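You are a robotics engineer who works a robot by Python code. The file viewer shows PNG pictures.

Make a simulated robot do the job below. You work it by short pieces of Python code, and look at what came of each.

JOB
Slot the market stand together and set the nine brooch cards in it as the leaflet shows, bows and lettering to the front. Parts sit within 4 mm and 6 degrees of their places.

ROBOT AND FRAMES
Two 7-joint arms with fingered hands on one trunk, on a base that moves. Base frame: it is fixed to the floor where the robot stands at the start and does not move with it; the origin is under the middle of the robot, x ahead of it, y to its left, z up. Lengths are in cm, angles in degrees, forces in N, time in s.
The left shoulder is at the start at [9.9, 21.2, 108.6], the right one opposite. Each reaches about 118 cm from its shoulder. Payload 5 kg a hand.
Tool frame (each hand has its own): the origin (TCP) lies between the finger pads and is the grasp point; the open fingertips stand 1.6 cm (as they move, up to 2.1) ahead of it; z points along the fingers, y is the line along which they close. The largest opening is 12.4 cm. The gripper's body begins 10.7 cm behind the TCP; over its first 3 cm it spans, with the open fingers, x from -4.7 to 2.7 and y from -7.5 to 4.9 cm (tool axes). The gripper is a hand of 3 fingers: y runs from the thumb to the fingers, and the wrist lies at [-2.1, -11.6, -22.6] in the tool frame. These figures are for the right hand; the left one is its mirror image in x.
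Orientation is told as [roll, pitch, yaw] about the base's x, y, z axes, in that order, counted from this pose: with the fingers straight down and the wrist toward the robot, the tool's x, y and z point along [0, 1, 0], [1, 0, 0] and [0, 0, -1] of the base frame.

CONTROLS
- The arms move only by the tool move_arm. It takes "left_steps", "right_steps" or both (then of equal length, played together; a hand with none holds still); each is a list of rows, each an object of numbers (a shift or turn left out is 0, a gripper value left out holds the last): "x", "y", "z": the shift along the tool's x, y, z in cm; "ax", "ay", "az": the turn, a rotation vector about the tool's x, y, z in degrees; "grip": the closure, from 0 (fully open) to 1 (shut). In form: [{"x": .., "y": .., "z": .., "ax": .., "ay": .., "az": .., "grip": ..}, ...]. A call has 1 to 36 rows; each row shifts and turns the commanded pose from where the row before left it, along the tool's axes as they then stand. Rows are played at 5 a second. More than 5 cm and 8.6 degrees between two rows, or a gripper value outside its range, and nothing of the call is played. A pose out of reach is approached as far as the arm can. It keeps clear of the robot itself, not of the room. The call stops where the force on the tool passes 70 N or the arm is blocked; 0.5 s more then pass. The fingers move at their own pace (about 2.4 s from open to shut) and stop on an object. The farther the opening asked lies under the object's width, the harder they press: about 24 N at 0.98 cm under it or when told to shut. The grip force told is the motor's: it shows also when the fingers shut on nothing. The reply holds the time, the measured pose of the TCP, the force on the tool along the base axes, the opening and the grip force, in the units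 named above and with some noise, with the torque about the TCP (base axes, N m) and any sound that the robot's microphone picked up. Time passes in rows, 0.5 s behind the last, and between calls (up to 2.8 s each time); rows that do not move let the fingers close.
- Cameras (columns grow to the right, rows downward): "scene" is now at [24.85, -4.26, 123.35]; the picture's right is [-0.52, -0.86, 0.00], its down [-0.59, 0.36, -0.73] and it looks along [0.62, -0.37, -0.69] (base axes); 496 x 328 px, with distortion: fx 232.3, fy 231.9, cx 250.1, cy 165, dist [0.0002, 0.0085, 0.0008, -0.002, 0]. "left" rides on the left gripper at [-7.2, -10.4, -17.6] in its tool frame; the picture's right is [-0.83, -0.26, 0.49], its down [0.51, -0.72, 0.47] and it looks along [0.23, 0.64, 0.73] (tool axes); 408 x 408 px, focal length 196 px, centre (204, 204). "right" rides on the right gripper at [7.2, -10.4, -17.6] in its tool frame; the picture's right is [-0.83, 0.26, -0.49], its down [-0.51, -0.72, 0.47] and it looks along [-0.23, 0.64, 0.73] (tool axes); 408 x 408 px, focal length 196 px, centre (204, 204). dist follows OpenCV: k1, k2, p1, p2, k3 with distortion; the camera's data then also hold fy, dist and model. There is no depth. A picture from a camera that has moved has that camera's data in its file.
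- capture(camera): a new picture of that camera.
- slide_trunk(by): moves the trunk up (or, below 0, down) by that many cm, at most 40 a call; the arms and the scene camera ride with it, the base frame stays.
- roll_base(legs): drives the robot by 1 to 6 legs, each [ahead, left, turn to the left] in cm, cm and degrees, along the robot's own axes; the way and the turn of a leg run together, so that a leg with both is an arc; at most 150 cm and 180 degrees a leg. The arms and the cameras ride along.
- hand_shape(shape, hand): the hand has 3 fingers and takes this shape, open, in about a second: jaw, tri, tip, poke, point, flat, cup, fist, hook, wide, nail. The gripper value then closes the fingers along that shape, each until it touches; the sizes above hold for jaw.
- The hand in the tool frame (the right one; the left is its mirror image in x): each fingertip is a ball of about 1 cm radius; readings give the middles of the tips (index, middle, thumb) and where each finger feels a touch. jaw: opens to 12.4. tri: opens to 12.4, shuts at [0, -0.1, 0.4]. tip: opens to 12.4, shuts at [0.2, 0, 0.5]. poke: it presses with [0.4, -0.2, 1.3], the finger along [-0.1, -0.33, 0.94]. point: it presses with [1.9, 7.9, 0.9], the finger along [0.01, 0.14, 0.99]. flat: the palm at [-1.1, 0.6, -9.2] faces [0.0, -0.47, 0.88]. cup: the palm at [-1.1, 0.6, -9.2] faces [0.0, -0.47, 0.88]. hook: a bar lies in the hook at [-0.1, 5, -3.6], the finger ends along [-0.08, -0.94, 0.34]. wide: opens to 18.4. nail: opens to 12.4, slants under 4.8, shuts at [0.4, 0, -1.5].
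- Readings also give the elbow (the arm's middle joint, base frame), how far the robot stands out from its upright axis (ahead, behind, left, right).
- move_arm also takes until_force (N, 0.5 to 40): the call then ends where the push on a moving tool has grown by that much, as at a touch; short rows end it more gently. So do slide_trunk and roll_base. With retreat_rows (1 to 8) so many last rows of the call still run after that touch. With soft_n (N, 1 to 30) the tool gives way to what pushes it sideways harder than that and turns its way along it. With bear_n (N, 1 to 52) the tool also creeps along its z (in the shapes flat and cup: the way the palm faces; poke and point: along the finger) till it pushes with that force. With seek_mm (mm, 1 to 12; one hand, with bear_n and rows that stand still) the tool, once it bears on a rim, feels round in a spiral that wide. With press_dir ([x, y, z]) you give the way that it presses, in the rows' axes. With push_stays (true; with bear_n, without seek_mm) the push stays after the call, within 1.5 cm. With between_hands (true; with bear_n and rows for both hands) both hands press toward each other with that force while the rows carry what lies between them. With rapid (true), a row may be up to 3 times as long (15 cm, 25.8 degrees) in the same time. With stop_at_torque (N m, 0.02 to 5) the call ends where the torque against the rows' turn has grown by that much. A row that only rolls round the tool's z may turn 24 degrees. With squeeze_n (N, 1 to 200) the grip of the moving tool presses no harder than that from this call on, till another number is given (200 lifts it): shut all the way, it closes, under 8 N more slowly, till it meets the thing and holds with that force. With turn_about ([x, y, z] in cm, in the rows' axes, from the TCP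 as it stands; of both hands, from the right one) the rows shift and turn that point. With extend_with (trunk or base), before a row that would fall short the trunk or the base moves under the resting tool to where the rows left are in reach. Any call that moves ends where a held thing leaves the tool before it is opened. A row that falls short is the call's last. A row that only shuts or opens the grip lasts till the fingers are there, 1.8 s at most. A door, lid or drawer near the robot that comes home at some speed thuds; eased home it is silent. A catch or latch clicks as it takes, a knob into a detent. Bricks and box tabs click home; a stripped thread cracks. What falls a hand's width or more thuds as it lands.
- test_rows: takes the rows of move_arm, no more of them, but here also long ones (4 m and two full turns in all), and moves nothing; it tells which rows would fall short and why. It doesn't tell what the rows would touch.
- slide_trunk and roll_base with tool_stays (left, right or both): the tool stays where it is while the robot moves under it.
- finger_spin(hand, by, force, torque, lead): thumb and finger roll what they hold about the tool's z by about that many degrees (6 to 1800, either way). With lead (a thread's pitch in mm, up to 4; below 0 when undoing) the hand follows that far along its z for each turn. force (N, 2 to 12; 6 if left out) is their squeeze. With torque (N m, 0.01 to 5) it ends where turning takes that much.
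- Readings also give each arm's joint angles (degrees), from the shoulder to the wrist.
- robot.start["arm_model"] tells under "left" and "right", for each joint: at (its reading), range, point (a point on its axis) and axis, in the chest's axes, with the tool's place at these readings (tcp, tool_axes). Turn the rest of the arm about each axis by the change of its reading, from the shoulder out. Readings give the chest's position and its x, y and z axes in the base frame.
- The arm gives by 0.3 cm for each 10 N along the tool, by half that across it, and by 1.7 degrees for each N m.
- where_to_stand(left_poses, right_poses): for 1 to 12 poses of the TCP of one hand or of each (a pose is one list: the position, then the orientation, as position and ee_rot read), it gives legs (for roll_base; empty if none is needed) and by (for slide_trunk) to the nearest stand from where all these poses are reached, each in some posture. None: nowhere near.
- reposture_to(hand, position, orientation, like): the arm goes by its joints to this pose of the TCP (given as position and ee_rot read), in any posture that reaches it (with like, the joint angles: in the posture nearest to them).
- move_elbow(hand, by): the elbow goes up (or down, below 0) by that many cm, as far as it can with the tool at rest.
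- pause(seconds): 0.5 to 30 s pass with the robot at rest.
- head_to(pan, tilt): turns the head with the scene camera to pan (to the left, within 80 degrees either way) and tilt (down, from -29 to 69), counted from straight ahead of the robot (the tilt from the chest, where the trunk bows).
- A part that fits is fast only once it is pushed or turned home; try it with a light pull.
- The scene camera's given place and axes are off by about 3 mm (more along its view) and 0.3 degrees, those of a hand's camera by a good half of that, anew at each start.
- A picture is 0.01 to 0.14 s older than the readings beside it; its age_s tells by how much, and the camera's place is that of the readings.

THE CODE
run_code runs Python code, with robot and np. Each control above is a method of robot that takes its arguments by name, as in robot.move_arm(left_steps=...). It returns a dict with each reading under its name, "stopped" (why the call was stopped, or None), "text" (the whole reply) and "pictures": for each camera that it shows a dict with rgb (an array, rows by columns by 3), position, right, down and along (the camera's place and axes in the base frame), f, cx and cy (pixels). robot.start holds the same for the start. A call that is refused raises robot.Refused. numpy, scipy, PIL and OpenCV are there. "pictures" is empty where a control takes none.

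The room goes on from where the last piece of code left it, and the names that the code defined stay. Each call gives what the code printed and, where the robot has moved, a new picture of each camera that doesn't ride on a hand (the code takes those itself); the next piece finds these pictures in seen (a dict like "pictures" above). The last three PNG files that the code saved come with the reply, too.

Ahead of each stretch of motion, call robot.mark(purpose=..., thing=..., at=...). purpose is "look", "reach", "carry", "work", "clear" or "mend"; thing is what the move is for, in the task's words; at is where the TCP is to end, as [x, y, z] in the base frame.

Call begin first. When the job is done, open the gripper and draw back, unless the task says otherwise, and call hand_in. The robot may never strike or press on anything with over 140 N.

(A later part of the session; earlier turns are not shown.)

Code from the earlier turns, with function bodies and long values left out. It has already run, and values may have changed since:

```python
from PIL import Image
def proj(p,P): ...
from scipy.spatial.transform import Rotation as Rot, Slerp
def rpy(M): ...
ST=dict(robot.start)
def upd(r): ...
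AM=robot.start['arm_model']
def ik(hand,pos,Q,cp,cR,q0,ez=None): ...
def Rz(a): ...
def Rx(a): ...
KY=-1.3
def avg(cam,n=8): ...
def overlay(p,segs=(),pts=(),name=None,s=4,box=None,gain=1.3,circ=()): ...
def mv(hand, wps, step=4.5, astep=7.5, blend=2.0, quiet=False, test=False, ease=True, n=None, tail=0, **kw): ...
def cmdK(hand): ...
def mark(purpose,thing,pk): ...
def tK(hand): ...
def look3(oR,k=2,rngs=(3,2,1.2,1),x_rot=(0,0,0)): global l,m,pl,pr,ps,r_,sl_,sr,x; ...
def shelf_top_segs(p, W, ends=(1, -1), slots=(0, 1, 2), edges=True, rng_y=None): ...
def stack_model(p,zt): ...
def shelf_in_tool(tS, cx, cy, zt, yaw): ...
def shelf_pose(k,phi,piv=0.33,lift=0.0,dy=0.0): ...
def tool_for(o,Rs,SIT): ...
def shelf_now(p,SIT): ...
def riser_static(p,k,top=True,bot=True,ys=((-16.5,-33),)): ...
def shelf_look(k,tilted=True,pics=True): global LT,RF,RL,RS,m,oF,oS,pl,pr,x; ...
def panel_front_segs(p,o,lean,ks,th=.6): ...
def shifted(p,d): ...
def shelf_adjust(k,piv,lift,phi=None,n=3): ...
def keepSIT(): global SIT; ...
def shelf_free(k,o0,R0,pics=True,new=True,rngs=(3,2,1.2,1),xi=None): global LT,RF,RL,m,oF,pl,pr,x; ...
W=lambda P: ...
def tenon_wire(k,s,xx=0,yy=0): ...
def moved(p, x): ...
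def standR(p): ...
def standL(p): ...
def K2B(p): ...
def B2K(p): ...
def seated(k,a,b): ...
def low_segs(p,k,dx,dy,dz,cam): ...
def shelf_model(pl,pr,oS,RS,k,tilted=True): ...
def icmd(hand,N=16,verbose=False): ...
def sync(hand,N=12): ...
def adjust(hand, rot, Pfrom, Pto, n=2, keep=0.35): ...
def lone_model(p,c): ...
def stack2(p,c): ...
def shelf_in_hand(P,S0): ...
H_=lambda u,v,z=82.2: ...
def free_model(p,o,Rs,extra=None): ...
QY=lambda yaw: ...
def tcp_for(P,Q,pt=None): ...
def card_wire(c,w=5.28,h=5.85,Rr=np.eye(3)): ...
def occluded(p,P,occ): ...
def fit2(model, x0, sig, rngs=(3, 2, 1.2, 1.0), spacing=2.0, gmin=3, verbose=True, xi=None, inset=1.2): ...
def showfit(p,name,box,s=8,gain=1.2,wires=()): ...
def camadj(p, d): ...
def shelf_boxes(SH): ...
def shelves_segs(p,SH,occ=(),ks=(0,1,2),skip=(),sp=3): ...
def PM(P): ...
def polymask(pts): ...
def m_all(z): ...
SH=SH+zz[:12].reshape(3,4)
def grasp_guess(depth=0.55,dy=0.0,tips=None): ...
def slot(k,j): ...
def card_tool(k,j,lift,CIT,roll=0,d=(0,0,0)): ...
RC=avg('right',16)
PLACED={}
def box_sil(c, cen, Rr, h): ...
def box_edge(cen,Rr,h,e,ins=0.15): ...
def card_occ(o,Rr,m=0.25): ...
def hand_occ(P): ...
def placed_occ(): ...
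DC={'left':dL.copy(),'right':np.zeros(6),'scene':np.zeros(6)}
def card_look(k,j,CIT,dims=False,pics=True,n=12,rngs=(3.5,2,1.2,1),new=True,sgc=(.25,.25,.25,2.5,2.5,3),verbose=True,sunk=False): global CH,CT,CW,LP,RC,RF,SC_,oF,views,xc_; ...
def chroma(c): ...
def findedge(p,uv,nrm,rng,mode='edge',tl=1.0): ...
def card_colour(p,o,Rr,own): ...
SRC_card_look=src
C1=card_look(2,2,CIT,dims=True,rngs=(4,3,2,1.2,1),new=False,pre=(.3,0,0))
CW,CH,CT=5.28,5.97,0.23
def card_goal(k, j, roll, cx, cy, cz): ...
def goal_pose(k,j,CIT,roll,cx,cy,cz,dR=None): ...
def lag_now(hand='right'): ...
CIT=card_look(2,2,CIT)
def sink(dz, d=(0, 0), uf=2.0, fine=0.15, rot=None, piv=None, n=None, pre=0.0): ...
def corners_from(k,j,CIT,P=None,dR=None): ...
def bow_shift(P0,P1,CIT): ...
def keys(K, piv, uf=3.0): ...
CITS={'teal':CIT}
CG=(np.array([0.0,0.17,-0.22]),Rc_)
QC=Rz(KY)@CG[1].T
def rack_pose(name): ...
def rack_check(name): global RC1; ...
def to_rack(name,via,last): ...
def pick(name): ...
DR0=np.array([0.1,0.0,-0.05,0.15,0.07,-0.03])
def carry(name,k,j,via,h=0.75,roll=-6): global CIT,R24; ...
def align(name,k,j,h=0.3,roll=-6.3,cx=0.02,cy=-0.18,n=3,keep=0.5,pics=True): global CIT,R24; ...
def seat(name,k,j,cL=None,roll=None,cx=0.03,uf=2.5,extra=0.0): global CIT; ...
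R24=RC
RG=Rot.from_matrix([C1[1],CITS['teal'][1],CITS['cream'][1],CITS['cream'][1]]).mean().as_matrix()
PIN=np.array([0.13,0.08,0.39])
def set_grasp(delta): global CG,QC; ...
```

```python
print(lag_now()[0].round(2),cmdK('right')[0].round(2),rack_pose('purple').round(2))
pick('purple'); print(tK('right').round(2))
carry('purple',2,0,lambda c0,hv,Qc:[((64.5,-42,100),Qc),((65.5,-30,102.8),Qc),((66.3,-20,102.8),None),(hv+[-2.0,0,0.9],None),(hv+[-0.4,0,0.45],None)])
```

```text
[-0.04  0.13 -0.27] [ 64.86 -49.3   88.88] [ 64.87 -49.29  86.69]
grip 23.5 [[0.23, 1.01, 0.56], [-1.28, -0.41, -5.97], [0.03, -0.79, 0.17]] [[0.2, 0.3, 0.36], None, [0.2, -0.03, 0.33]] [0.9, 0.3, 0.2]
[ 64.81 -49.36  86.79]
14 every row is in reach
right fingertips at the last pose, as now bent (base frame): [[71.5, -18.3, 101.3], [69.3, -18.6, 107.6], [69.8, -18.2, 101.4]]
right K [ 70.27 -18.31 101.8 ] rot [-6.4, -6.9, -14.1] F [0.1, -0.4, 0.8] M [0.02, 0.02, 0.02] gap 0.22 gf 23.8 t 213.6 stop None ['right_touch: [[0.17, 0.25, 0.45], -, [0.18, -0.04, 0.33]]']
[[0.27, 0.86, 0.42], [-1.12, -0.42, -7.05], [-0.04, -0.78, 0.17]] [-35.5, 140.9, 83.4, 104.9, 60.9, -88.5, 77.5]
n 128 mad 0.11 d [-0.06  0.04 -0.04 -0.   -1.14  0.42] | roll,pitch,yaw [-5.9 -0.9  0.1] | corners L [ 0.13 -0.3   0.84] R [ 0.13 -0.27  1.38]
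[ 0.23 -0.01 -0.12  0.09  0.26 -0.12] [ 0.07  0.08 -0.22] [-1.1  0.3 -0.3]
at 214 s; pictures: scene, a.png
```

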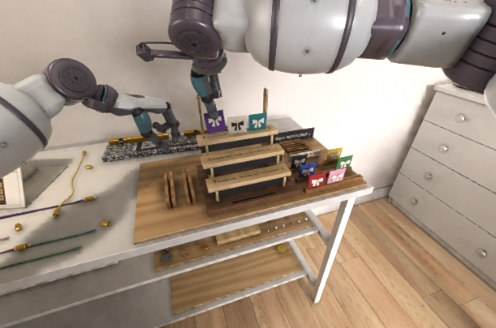

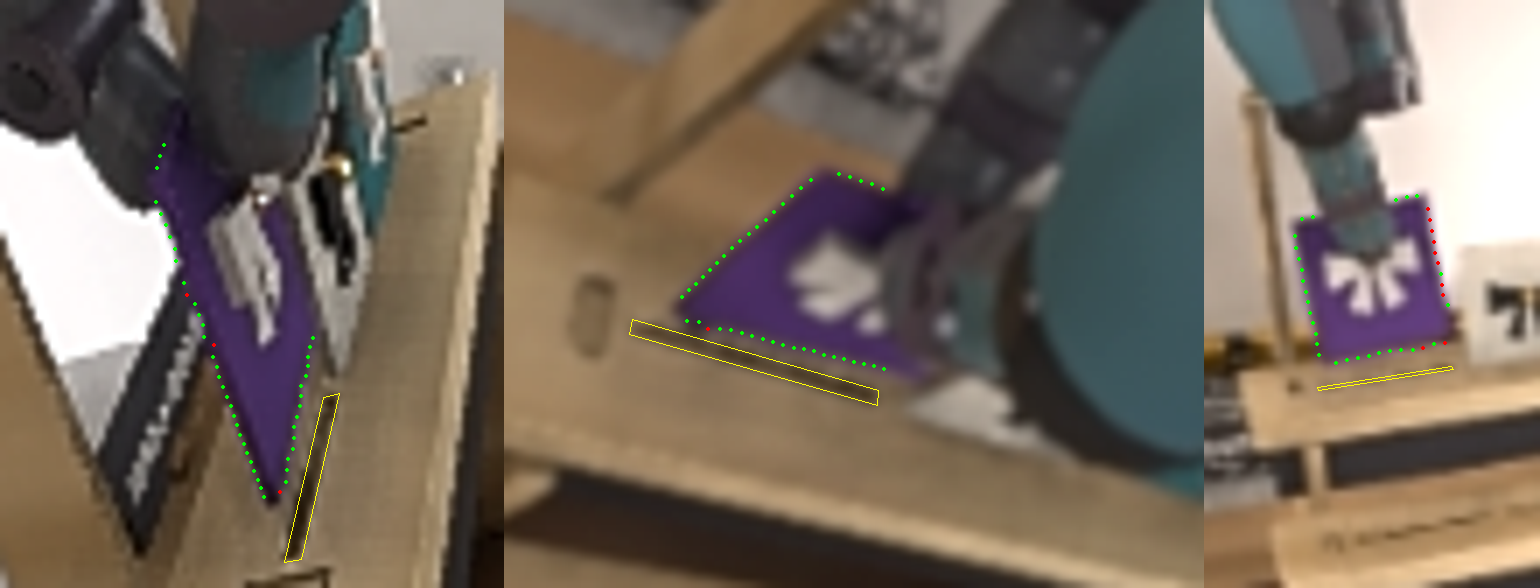

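```python
def align_seat(name,k,j):
    global R24
    C0=CIT; align(name,k,j,keep=1.0,h=0.33); cf=card_look.cor; ch=corners_from(k,j,C0); sh,_=bow_shift(R24,RC,C0)
    w=0.35 if np.abs(sh).max()<0.25 else 0; cL=(1-w)*cf[0]+w*ch[0]; cR=(1-w)*cf[1]+w*ch[1]; print('corner',cL.round(2),cR.round(2))
    Image.open('a.png').save('b.png')
    if abs(cL[0]-0.03)<0.09 and abs(cR[0]-cL[0])<0.16 and -0.4<cL[1]<0.1 and cL[2]>0.15:
        R24=RC; return seat(name,k,j,cL=cL,roll=np.degrees(np.arcsin((cR[2]-cL[2])/CW)))
    print('not seated: off')
r=align_seat('purple',2,0)
```

```text
lag [ 0.03  0.17 -0.15] [ 0.09 -0.21  0.33] camoff [ 0.13 -0.01 -0.07] move [-0.02  0.16 -0.49]
real lag [-0.09  0.18 -0.09]
n 133 mad 0.12 d [ 0.    0.01  0.03 -0.08  0.08  0.15] | roll,pitch,yaw [-6.3  0.   0.3] | corners L [ 0.01 -0.14  0.28] R [ 0.04 -0.11  0.86]
by hand [array([ 0.03, -0.14,  0.25]), array([ 0.04, -0.11,  0.83])] [ 0.13  0.02 -0.13  0.25  0.32 -0.08] (array([-0.04, -0.14]), np.float64(3.9))
real lag after [-0.09  0.13  0.01]
corner [ 0.02 -0.14  0.27] [ 0.04 -0.11  0.85]
F [-0.9, 0.1, 1.1] stop stopped in row 13 (r of 13 [] [[0.23, 0.31, 0.43], None, [0.21, -0.02, 0.32]] 218.0
n 58 mad 0.08 d [ 0.21 -0.02 -0.18 -0.59  0.31  2.54] | roll,pitch,yaw [-0.3  0.   2.8] | corners L [-0.01 -0.02 -1.14] R [ 0.26 -0.01 -1.11]
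by hand [array([-0.06,  0.07, -0.94]), array([-0.03,  0.07, -0.96])] (array([ 0.13, -0.25]), np.float64(4.8))
at 218 s; pictures: scene, b.png, a.png
```

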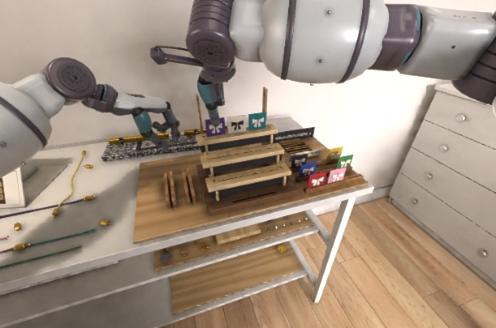

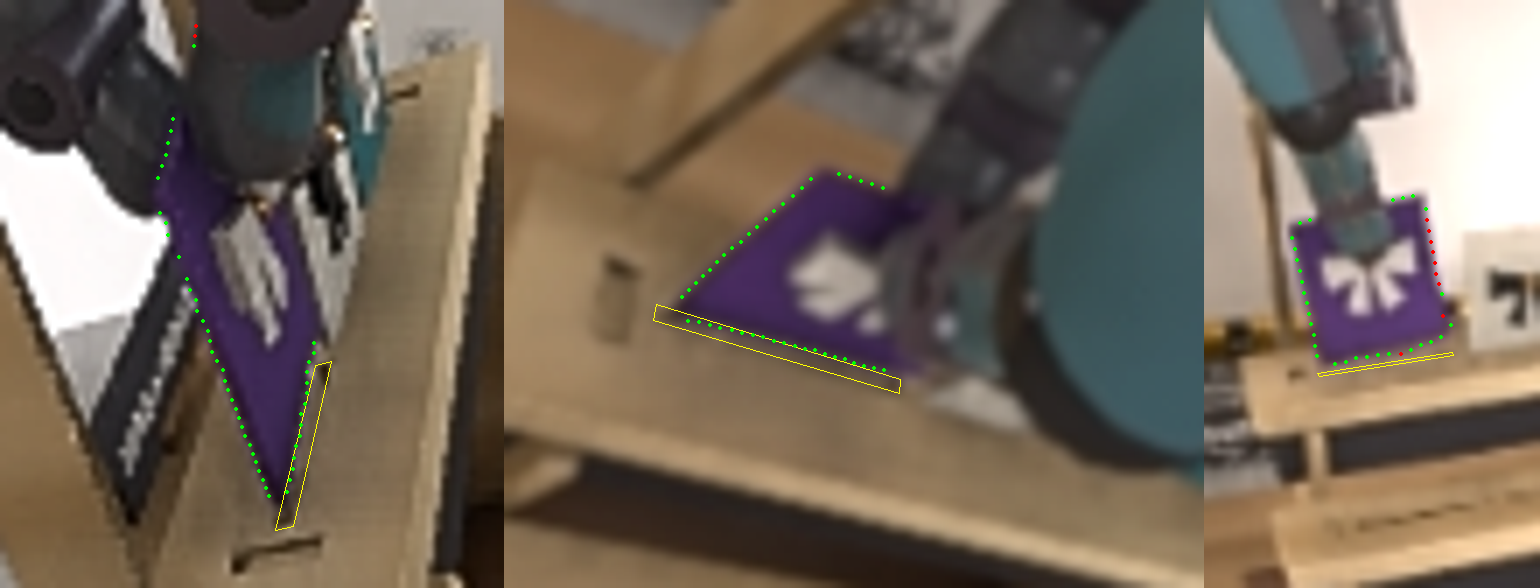

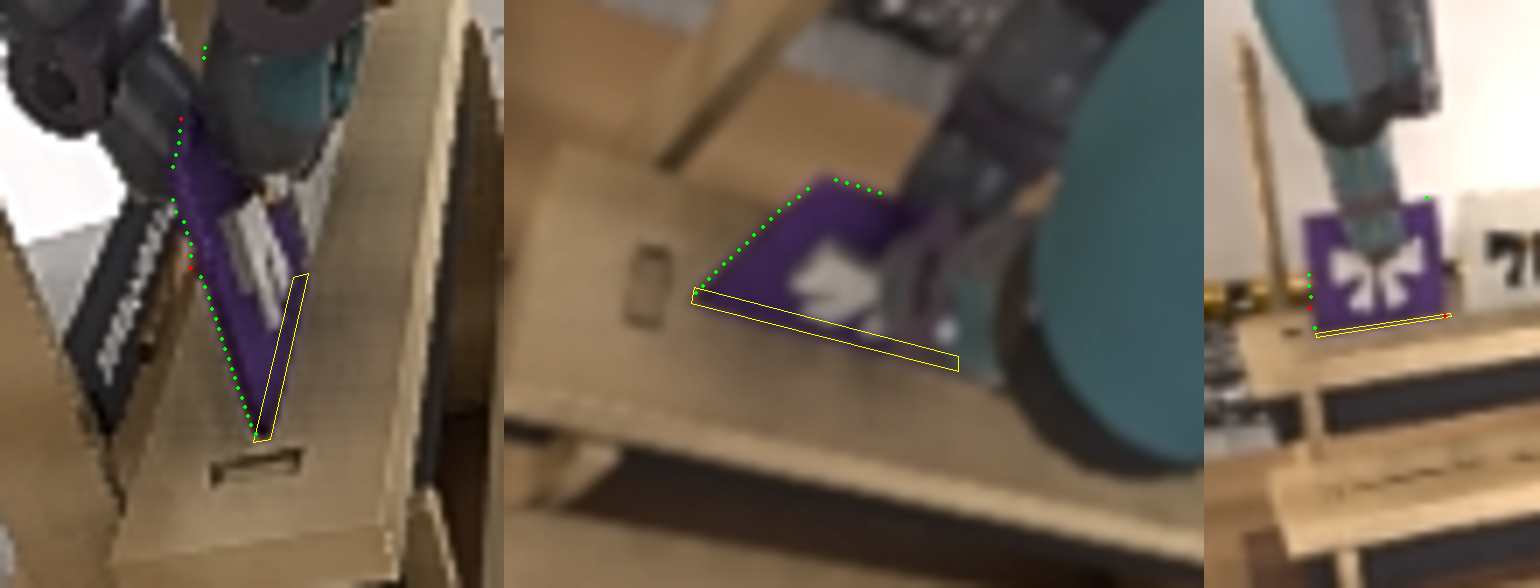

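```python
PLACED['purple']=(2,0); CITS['purple']=CIT
src=SRC_card_look.replace("    if verbose: print(np.round(cols))\n","    if k<2: cols[0]=cols[1]*0.95\n    if verbose: print(np.round(cols))\n"); exec(src); SRC_card_look=src
set_grasp(2)
r=to_rack('pink',lambda c0:[(65.5,-19.5,102.6),(61.5,-35,99.5)],'purple')
```

```text
[-0.01 -0.08  0.64] [ -4.23075563  -6.32521848 -14.14430993]
12 every row is in reach
right fingertips at the last pose, as now bent (base frame): [[56.4, -49.3, 88.4], [53.3, -49.5, 94.7], [52.9, -48.6, 88.3]]
right K [ 54.96 -49.38  88.91] rot [-4.2, -6.6, -14.1] F [0.0, 0.5, 0.2] M [-0.01, 0.02, -0.01] gap 1.68 gf 0.1 t 222.5 stop None []
at 222 s; pictures: scene, b.png
```

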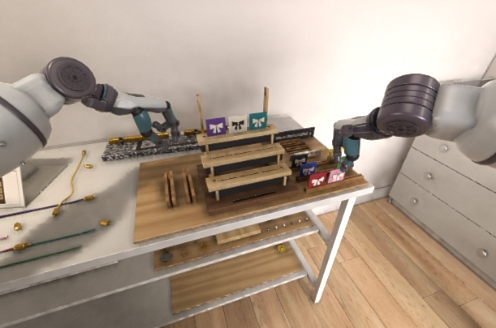

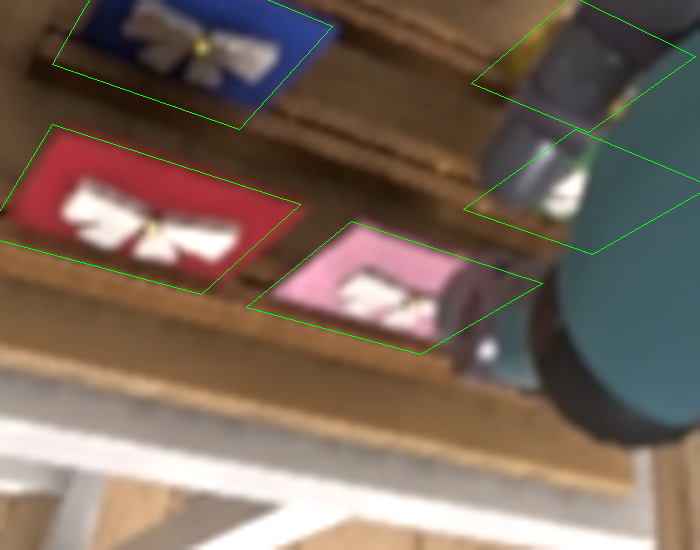

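```python
print(lag_now()[0].round(2))
DR0=np.array([0.14,0.0,-0.08,0.15,0.2,-0.06])
pick('pink'); print(tK('right').round(2))
carry('pink',1,2,lambda c0,hv,Qc:[((59,-40,97.3),Qc),((62.3,-32,98.9),None),(hv+[-1.4,0,0.8],None),(hv+[-0.3,0,0.4],None)])
```

```text
[-0.03  0.29 -0.38]
grip 24.2 [[0.32, 0.9, 0.45], [-1.33, -0.44, -5.8], [-0.02, -0.9, 0.35]] [[0.22, 0.22, 0.5], None, [0.14, 0.0, 0.43]] [1.3, -0.6, 0.6]
[ 54.85 -49.51  86.87]
10 every row is in reach
right fingertips at the last pose, as now bent (base frame): [[66.2, -30.2, 97.2], [64.0, -30.2, 103.5], [64.4, -30.1, 97.2]]
right K [ 65.16 -30.31  97.65] rot [-10.2, -7.9, -13.3] F [0.0, -0.1, -0.4] M [0.02, -0.01, 0.01] gap 0.0 gf 24.1 t 227.7 stop None ['right_touch: [[0.24, 0.22, 0.41], -, [0.2, -0.15, 0.43]]']
[[0.35, 0.67, 0.51], [-1.3, -0.24, -7.1], [-0.02, -0.84, 0.31]] [-37.1, 126.2, 81.2, 116.5, 55.1, -87.5, 73.4]
n 100 mad 0.16 d [-0.1   0.12 -0.13 -2.45  0.11  0.82] | roll,pitch,yaw [-8.1  0.1  0.6] | corners L [-0.22 -0.36  0.57] R [-0.17 -0.31  1.32]
[ 0.17 -0.05  0.02  0.28  0.31  0.01] [ 0.11  0.01 -0.14] [-0.6 -2.3 -1. ]
at 228 s; pictures: scene, a.png
```

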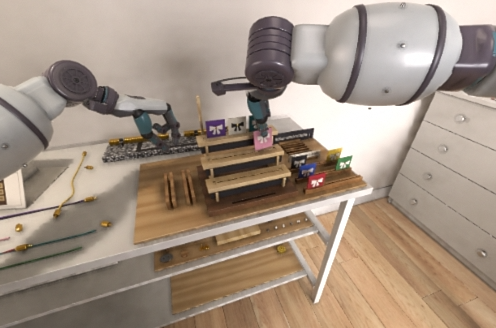

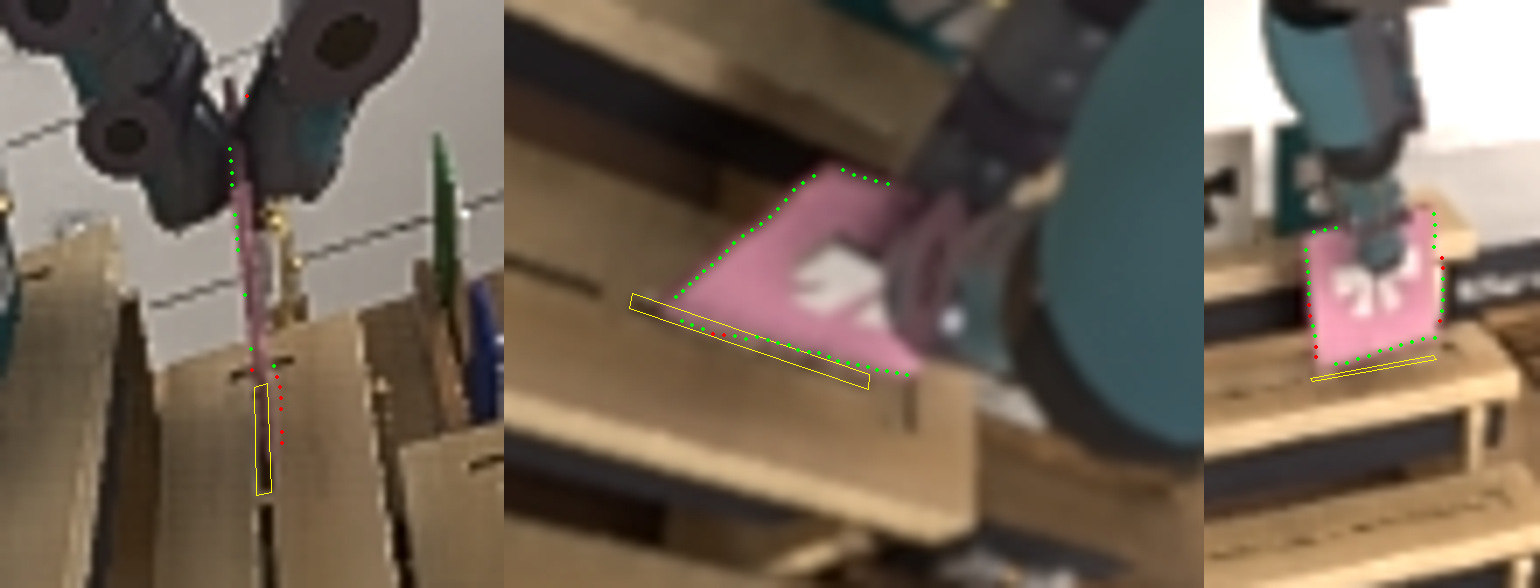

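```python
LP=avg('left',24); a=dict(card_look.cams[0],rgb=LP['rgb']); a.pop('_f',None)
cen=oF+RF@np.array([0,0,-CH/2]); h=np.array([CT/2,CW/2,CH/2]); wires=[np.array(box_edge(cen,RF,h,e,0)) for e in box_sil(a['position'],cen,RF,h)]
uv=proj(a,[oF+RF@np.array([0,0,-CH*.8])])[0].astype(int); bx=(uv[0]-10,uv[1]-26,uv[0]+10,uv[1]+30)
ch=chroma(LP['rgb'])[...,:3]; wood=np.median(ch[uv[1]+10:uv[1]+20,uv[0]-9:uv[0]-4].reshape(-1,3),0); col=chroma(card_colour(card_look.cams[1],oF,RF,True))[:3]; u_=(col-wood)/np.sum((col-wood)**2)
al=np.clip(((ch-wood)@u_)*200+40,0,255).astype(np.uint8)
Image.fromarray(np.hstack([overlay(a,s=20,box=bx,gain=1.5),overlay(a,wires,s=20,box=bx,gain=1.5),overlay(dict(a,rgb=np.dstack([al]*3)),wires,s=20,box=bx,gain=1)])).save('a.png')
```

```text
at 228 s; pictures: a.png
```

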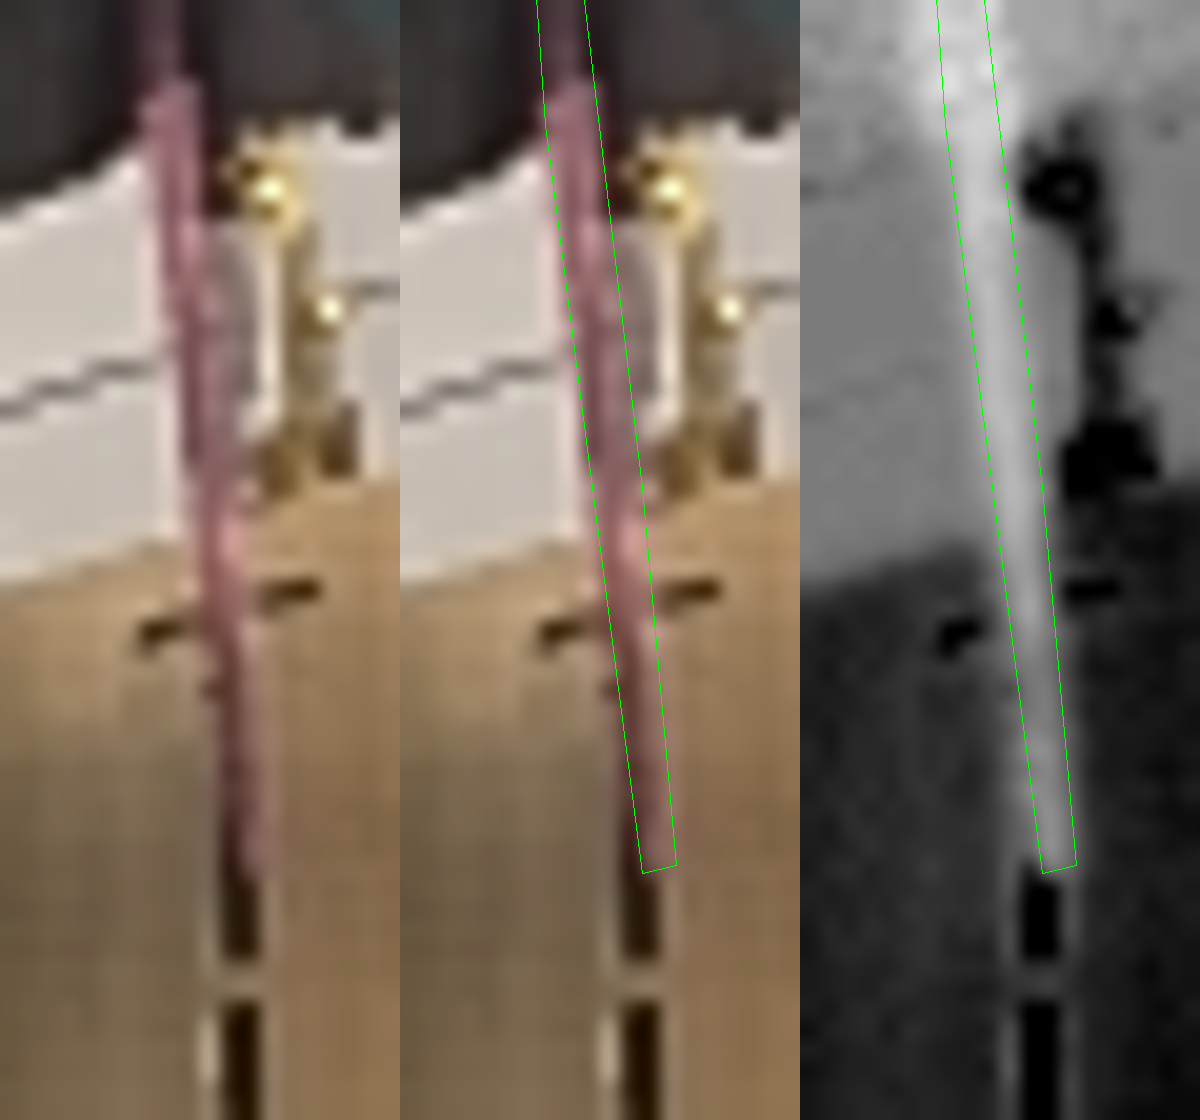

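```python
src=SRC_card_look
src=src.replace("    def m(z):\n","""    if k==1:
        ch=chroma(views[0]['rgb']); uvw=proj(cams[0],[slot(k,j)+[1.2,2,0]])[0]; wood=chroma(samp(cams[0],np.array([uvw]))[0]); u_=chroma(cols[1])-wood
        if RIDGE=='chroma': u_[3]=0; al=-((ch-wood)@u_)/(u_@u_)*100
        else: al=views[0]['rgb'].astype(float).mean(2)
        al=np.dstack([al]*3)
    def m(z):
""")
src=src.replace("            for e in Es:\n","""            if k==1 and nm=='left':
                Wc=lambda q:o+Rr@np.array(q,float)
                S.append(dict(p=p,A=Wc((0,h[1]-.3,-2*h[2]+.2)),B=Wc((0,0,-2*h[2]+1.3)),mode='dark',img=al,sp=1.2,w=1.3 if RIDGE=='chroma' else 1.0,rmax=2.5)); S.append(dict(p=p,A=Wc((0,0,-2*h[2]+1.3)),B=Wc((0,0,-2.2)),mode='dark',img=al,sp=1.5,w=.8,rmax=2.5)); continue
            for e in Es:
""")
RIDGE='chroma'; exec(src); SRC_card_look=src
C=card_look(1,2,CIT,new=False,verbose=False,rngs=(2.5,1.5,1)); CIT=C
```

```text
n 100 mad 0.14 d [ 0.03 -0.02 -0.04  0.12  0.17  0.37] | roll,pitch,yaw [-8.   0.2  1. ] | corners L [-0.22 -0.37  0.53] R [-0.13 -0.32  1.27]
at 228 s; pictures: a.png
```

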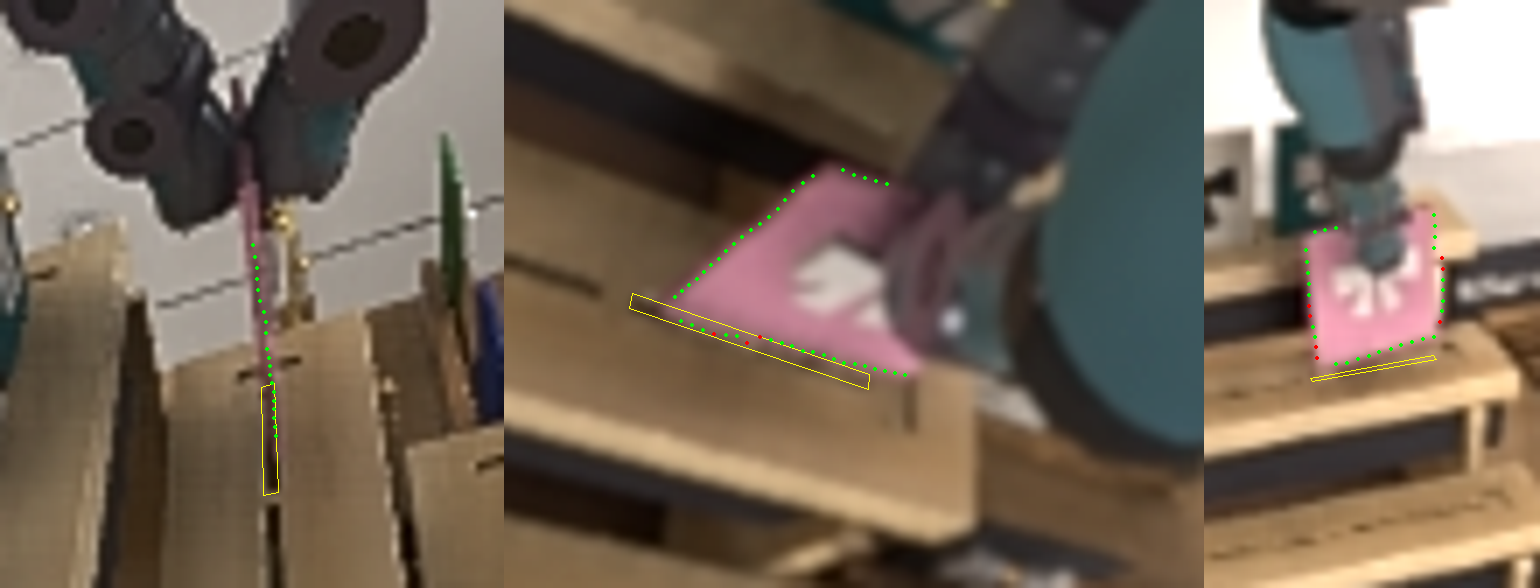

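```python
R24=RC; r=align_seat('pink',1,2)
```

```text
lag [0.16 0.04 0.01] [-0.22  0.18  0.24] camoff [ 0.03 -0.05  0.1 ] move [ 0.18  0.01 -0.26]
real lag [ 0.13  0.09 -0.08]
n 95 mad 0.22 d [ 0.03  0.03 -0.03  0.17  0.06  0.32] | roll,pitch,yaw [-6.2  0.1  0.3] | corners L [ 0.05 -0.06  0.39] R [ 0.09 -0.03  0.96]
by hand [array([ 0.04, -0.11,  0.42]), array([ 0.05, -0.07,  1.01])] [ 0.03  0.02  0.06  0.3   0.25 -0.02] (array([-0.27, -0.08]), np.float64(2.5))
real lag after [ 0.09 -0.   -0.18]
corner [ 0.05 -0.06  0.39] [ 0.09 -0.03  0.96]
F [-0.3, 0.0, -0.6] stop None of 14 [] [[0.23, 0.17, 0.44], None, [0.3, -0.1, 0.44]] 231.7
n 60 mad 0.13 d [ 0.07 -0.1   0.05 -0.87  0.32 -0.91] | roll,pitch,yaw [-0.8  0.5 -0.6] | corners L [ 0.03 -0.08 -0.94] R [-0.03 -0.08 -0.87]
by hand [array([-0.05,  0.11, -0.96]), array([-0.02,  0.11, -0.96])] (array([ 0.56, -0.24]), np.float64(9.8))
at 232 s; pictures: scene, b.png, a.png
```

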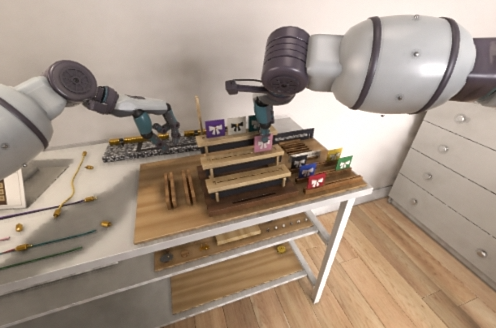

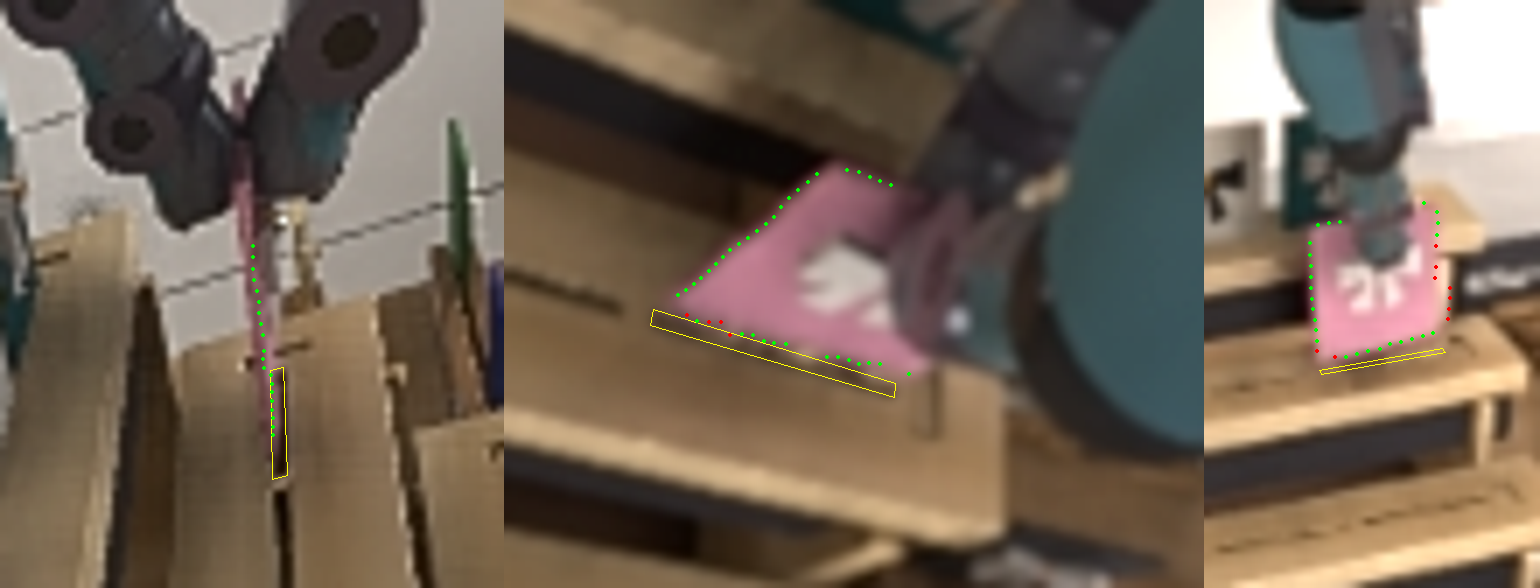

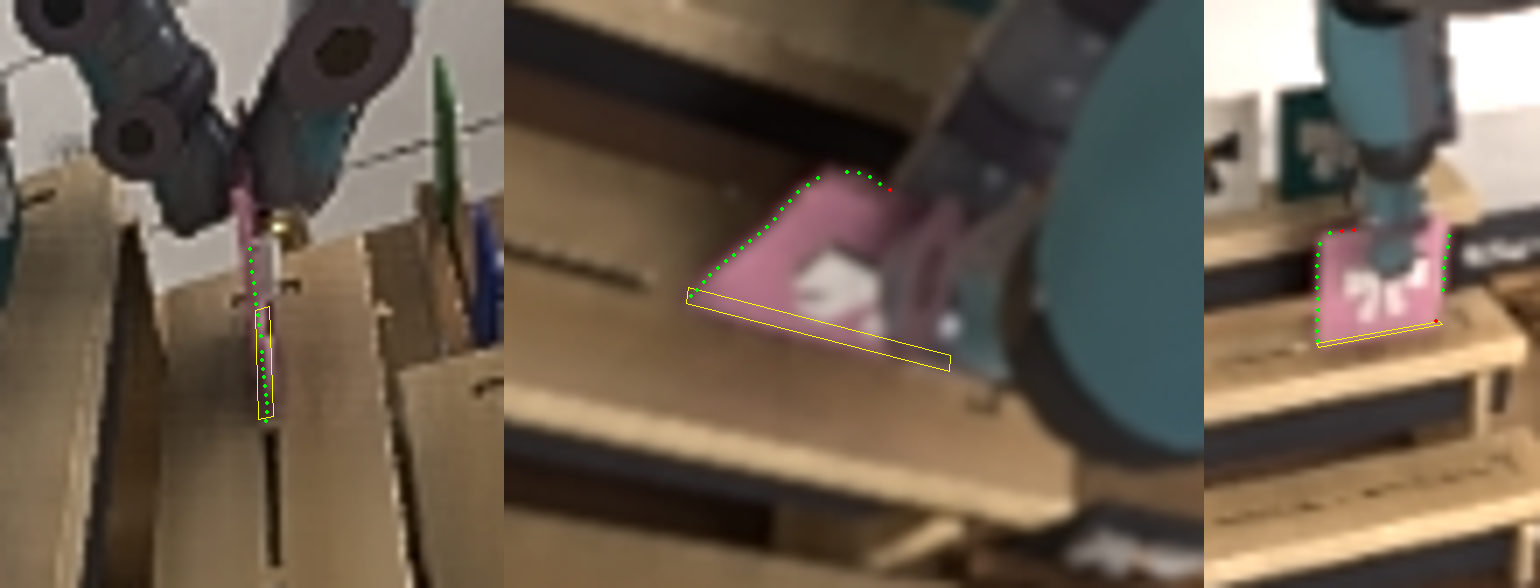

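```python
PLACED['pink']=(1,2); CITS['pink']=CIT
def to_rack(name,via,last,op=0.92):
    mark('clear',last+' brooch card',tK('right')+[0,0,2])
    r=upd(robot.move_arm(right_steps=[{'grip':op}])); print('touch after opening',r.get('right_touch'),r['right_wrist_force']); sync('right'); c0,Qc=cmdK('right'); g=rack_pose(name)
    mark('reach',name+' brooch card',g+[0,0,2.1])
    wps=[(c0+[-.1,0,2.1],Qc)]+[(v,QC) for v in via(c0)]+[(g+[0,0.3,4.2],QC,0.875),(g+[0,0,2.1],QC,0.875)]
    t=mv('right',wps,step=3.6,astep=7,test=True); assert 'every row' in t
    r=mv('right',wps,step=3.6,astep=7); rack_check(name); sync('right'); return r
set_grasp(3)
r=to_rack('black',lambda c0:[c0+[-2,-1.5,3.0],(63.5,-40.5,96.5)],'pink')
```

```text
[-0.01 -0.08  0.64] [ -3.25022433  -6.10200754 -14.25044104]
touch after opening None [-0.1, -0.6, -0.1]
7 every row is in reach
right fingertips at the last pose, as now bent (base frame): [[66.2, -42.8, 88.4], [63.4, -43.3, 95.0], [63.2, -42.3, 88.3]]
right K [ 64.82 -42.42  88.64] rot [-3.1, -5.9, -14.3] F [-0.2, -0.2, 0.2] M [0.0, -0.01, 0.0] gap 1.74 gf 0.0 t 235.3 stop None []
at 235 s; pictures: scene, b.png
```

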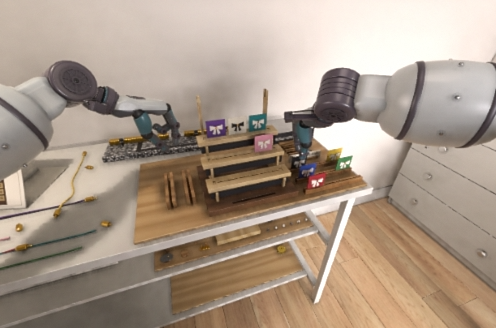

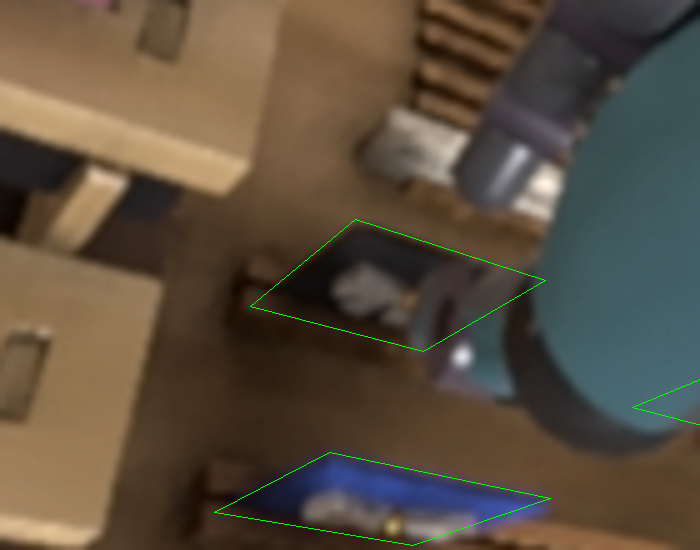

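```python
def carry(name,k,j,via,h=0.75,roll=-6,cx=0.0):
    global CIT,R24
    c0,Qc=cmdK('right'); hv,QH=goal_pose(k,j,CG,roll,cx,-0.1,h,DR0); mark('carry',name+' brooch card',hv)
    wps=[(c0+[0,0,1.6],Qc),(c0+[0.1,0.1,7],Qc)]+[(v,Qv if Qv is not None else QH) for v,Qv in via(c0,hv,Qc)]+[(hv,QH)]
    t=mv('right',wps,step=3.4,astep=6,test=True); assert 'every row' in t
    r=mv('right',wps,step=3.4,astep=6); print(r['right_fingertips'],r['right_joint angles'])
    CIT=card_look(k,j,CG,verbose=False,rngs=(4,3,2,1.2,1)); R24=RC; print(DC['right_last'].round(2),CIT[0].round(2),Rot.from_matrix(CIT[1]@CG[1].T).as_rotvec(degrees=True).round(1))
RIDGE='dark'
pick('black'); print(tK('right').round(2))
carry('black',1,1,lambda c0,hv,Qc:[((62.3,-38,98.3),Qc),((62.3,-26,98.9),None),(hv+[-1.1,0,0.8],None),(hv+[-0.25,0,0.4],None)],cx=-0.55,h=0.85)
```

```text
grip 24.5 [[0.59, 0.84, 0.54], [-1.35, -0.46, -6.05], [0.11, -0.85, 0.33]] [[0.45, 0.25, 0.54], None, [0.36, 0.0, 0.39]] [0.7, -0.6, -0.3]
[ 64.83 -42.73  86.93]
10 every row is in reach
right fingertips at the last pose, as now bent (base frame): [[65.7, -23.8, 97.3], [63.4, -24.1, 103.8], [64.1, -23.9, 97.3]]
right K [ 64.72 -24.02  97.77] rot [-9.5, -7.8, -13.6] F [0.7, -0.2, -0.2] M [0.02, 0.0, 0.0] gap 0.0 gf 24.2 t 240.9 stop None ['right_touch: [[0.19, 0.09, 0.55], -, [0.3, -0.17, 0.41]]']
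[[0.42, 0.7, 0.53], [-1.33, -0.23, -7.17], [0.02, -0.8, 0.31]] [-37.7, 132.6, 82.0, 116.2, 56.2, -90.7, 79.0]
n 98 mad 0.11 d [-0.09 -0.1  -0.06 -1.08 -0.11  2.  ] | roll,pitch,yaw [-7.1 -0.   1.6] | corners L [-0.61 -0.19  0.8 ] R [-0.46 -0.14  1.45]
[ 0.2   0.09 -0.09  0.2   0.36 -0.02] [-0.09  0.07 -0.17] [-0.7 -0.8 -2. ]
at 241 s; pictures: scene, a.png
```

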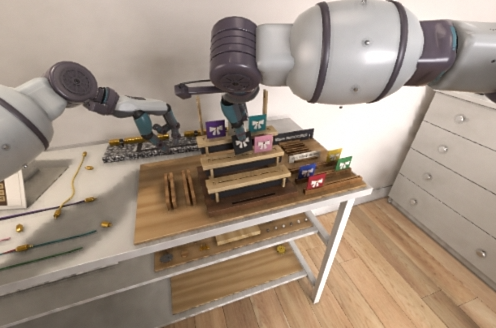

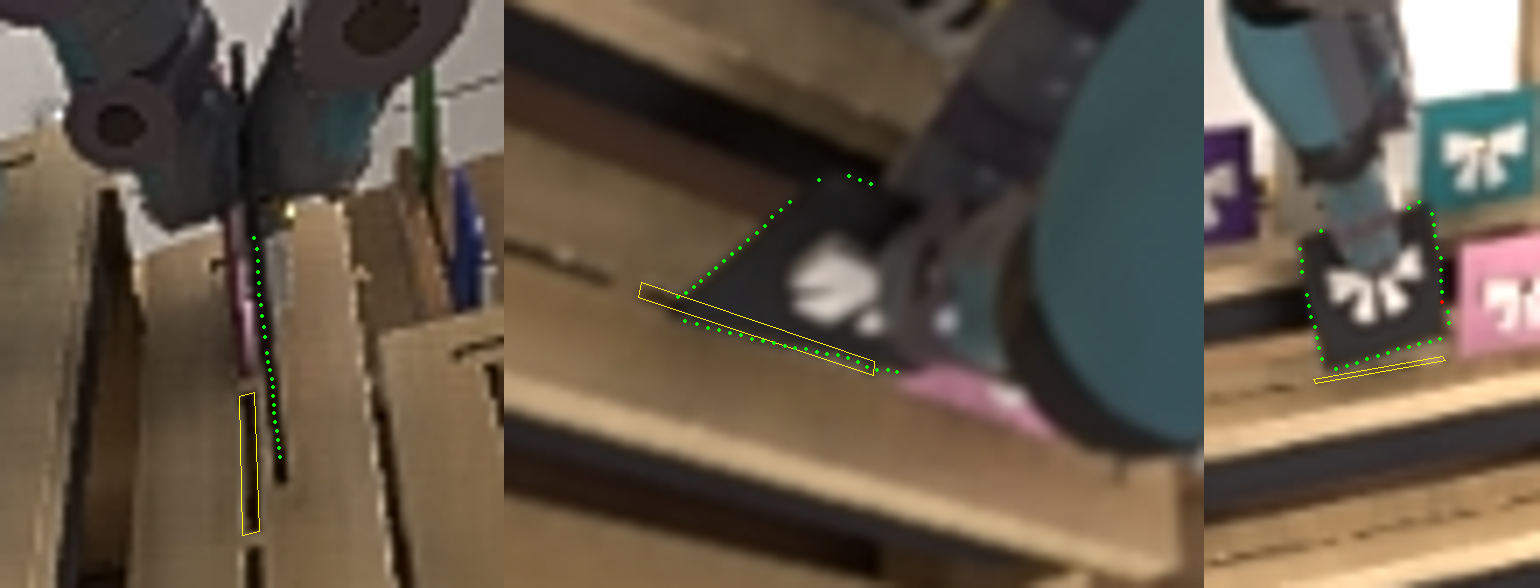

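```python
def slot_resid(k,js):
    a=card_look.cams[0]; out=[]
    for j in js:
        s0=slot(k,j); o=[]
        for yy in np.linspace(-2.3,2.3,12):
            P=s0+Rz(SH[k][3])@np.array([0,yy,0]); uv=proj(a,[P])[0]; dv=proj(a,[P+[1,0,0]])[0]-uv; tv=proj(a,[P+[0,.1,0]])[0]-uv; tv/=np.linalg.norm(tv); n_=np.array([-tv[1],tv[0]])
            t,g=findedge(a,uv,n_,1.2,'dark')
            if t is not None: o.append(t/(dv@n_))
        out.append((np.median(o[:6]).round(3),np.median(o[6:]).round(3)))
    return out
print(slot_resid(1,(0,1)),slot_resid(0,(0,1,2)))
C0=CIT; align('black',1,1,keep=1.0,h=0.35,cx=0.01); print(slot_resid(1,(0,)))
```

```text
[(np.float64(-0.001), np.float64(-0.01)), (np.float64(-0.064), np.float64(-0.053))] [(np.float64(0.004), np.float64(0.028)), (np.float64(-0.009), np.float64(0.007)), (np.float64(0.022), np.float64(-0.006))]
lag [ 0.   -0.   -0.09] [ 0.03 -0.04  0.37] camoff [ 0.06  0.09 -0.01] move [ 0.57 -0.07 -0.47]
real lag [-0.05 -0.09 -0.08]
n 95 mad 0.15 d [ 0.16 -0.1   0.    0.64  1.19 -0.25] | roll,pitch,yaw [-5.7  1.1  0.1] | corners L [-0.09 -0.39  0.31] R [-0.06 -0.37  0.83]
by hand [array([-0.13, -0.36,  0.28]), array([-0.09, -0.33,  0.86])] [ 0.1   0.04 -0.15  0.23  0.35 -0.04] (array([-0.04, -0.02]), np.float64(1.4))
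real lag after [ 0.08  0.09 -0.01]
[(np.float64(0.004), np.float64(-0.015))]
at 242 s; pictures: scene, a.png
```

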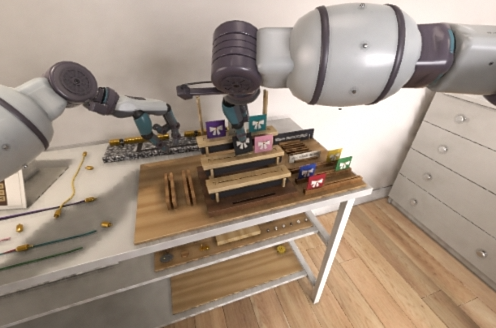

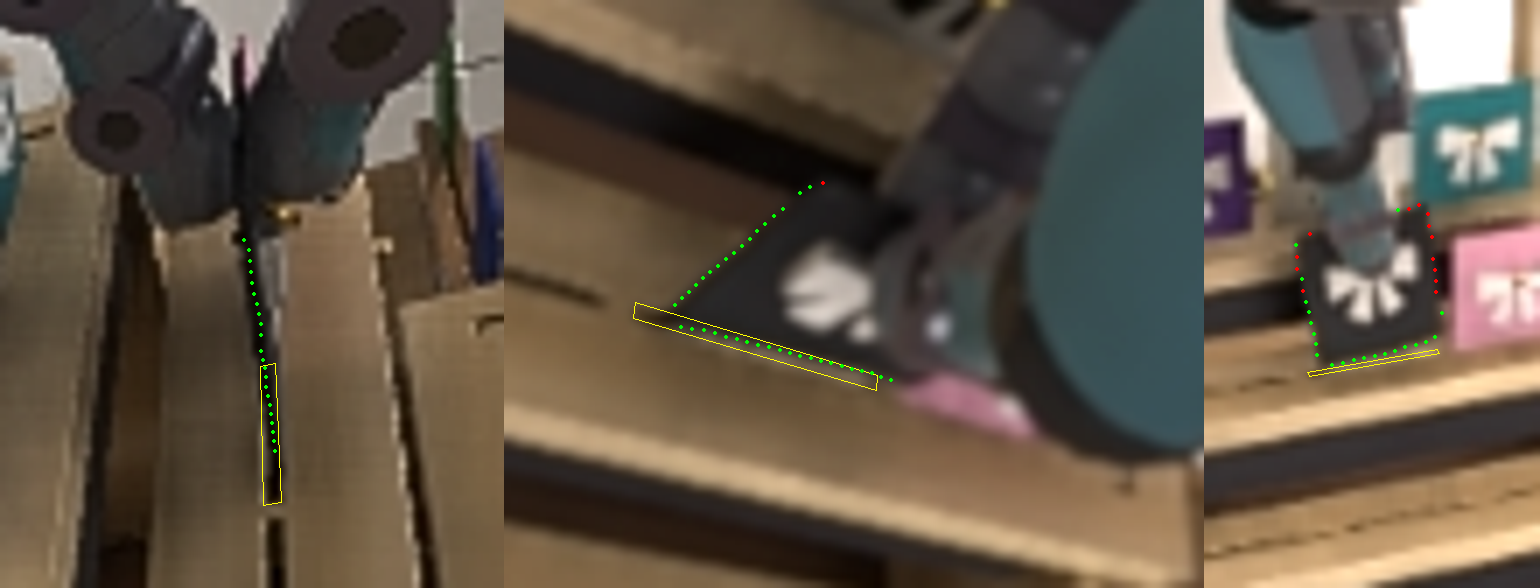

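```python
CIT=C0
mark('carry','black brooch card',tK('right')+[0.12,0.2,-0.08])
r=keys([(0,0.07,0.11,-0.03),(0,0.12,0.21,-0.07)],slot(1,1),2.5)
C=card_look(1,1,CIT,verbose=False,rngs=(2.5,1.5,1)); cf=card_look.cor; ch=corners_from(1,1,CIT); print('by hand',ch,bow_shift(R24,RC,CIT)); Image.open('a.png').save('b.png')
cL=0.35*cf[0]+0.65*ch[0]; print(cL.round(2))
if abs(cL[0])<0.07 and cL[2]>0.08: R24=RC; r=seat('black',1,1,cL=cL-[0,0.04,0],roll=6.2,cx=0.005)
```

```text
F [0.3, 0.0, 0.2] stop None of 2 [] [[0.22, 0.12, 0.51], None, [0.17, -0.18, 0.39]] 242.6
n 98 mad 0.15 d [ 0.18 -0.08 -0.05  0.51  1.29 -0.56] | roll,pitch,yaw [-5.8  1.2 -0.2] | corners L [ 0.02 -0.13  0.24] R [ 0.02 -0.1   0.78]
by hand [array([-0.04, -0.1 ,  0.28]), array([-0.01, -0.07,  0.86])] (array([-0.18, -0.07]), np.float64(3.3))
[-0.02 -0.11  0.27]
F [0.0, -0.7, -0.2] stop stopped in row 13 (r of 13 [] [[0.17, 0.08, 0.54], None, [0.2, -0.08, 0.4]] 246.0
n 46 mad 0.13 d [0.18 0.02 0.12 0.84 1.08 2.83] | roll,pitch,yaw [1.3 0.5 2.9] | corners L [-0.01  0.06 -0.84] R [ 0.25  0.07 -0.95]
by hand [array([ 0.06, -0.04, -1.  ]), array([ 0.06, -0.04, -1.03])] (array([-0.32, -0.31]), np.float64(6.0))
at 246 s; pictures: scene, b.png, a.png
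```

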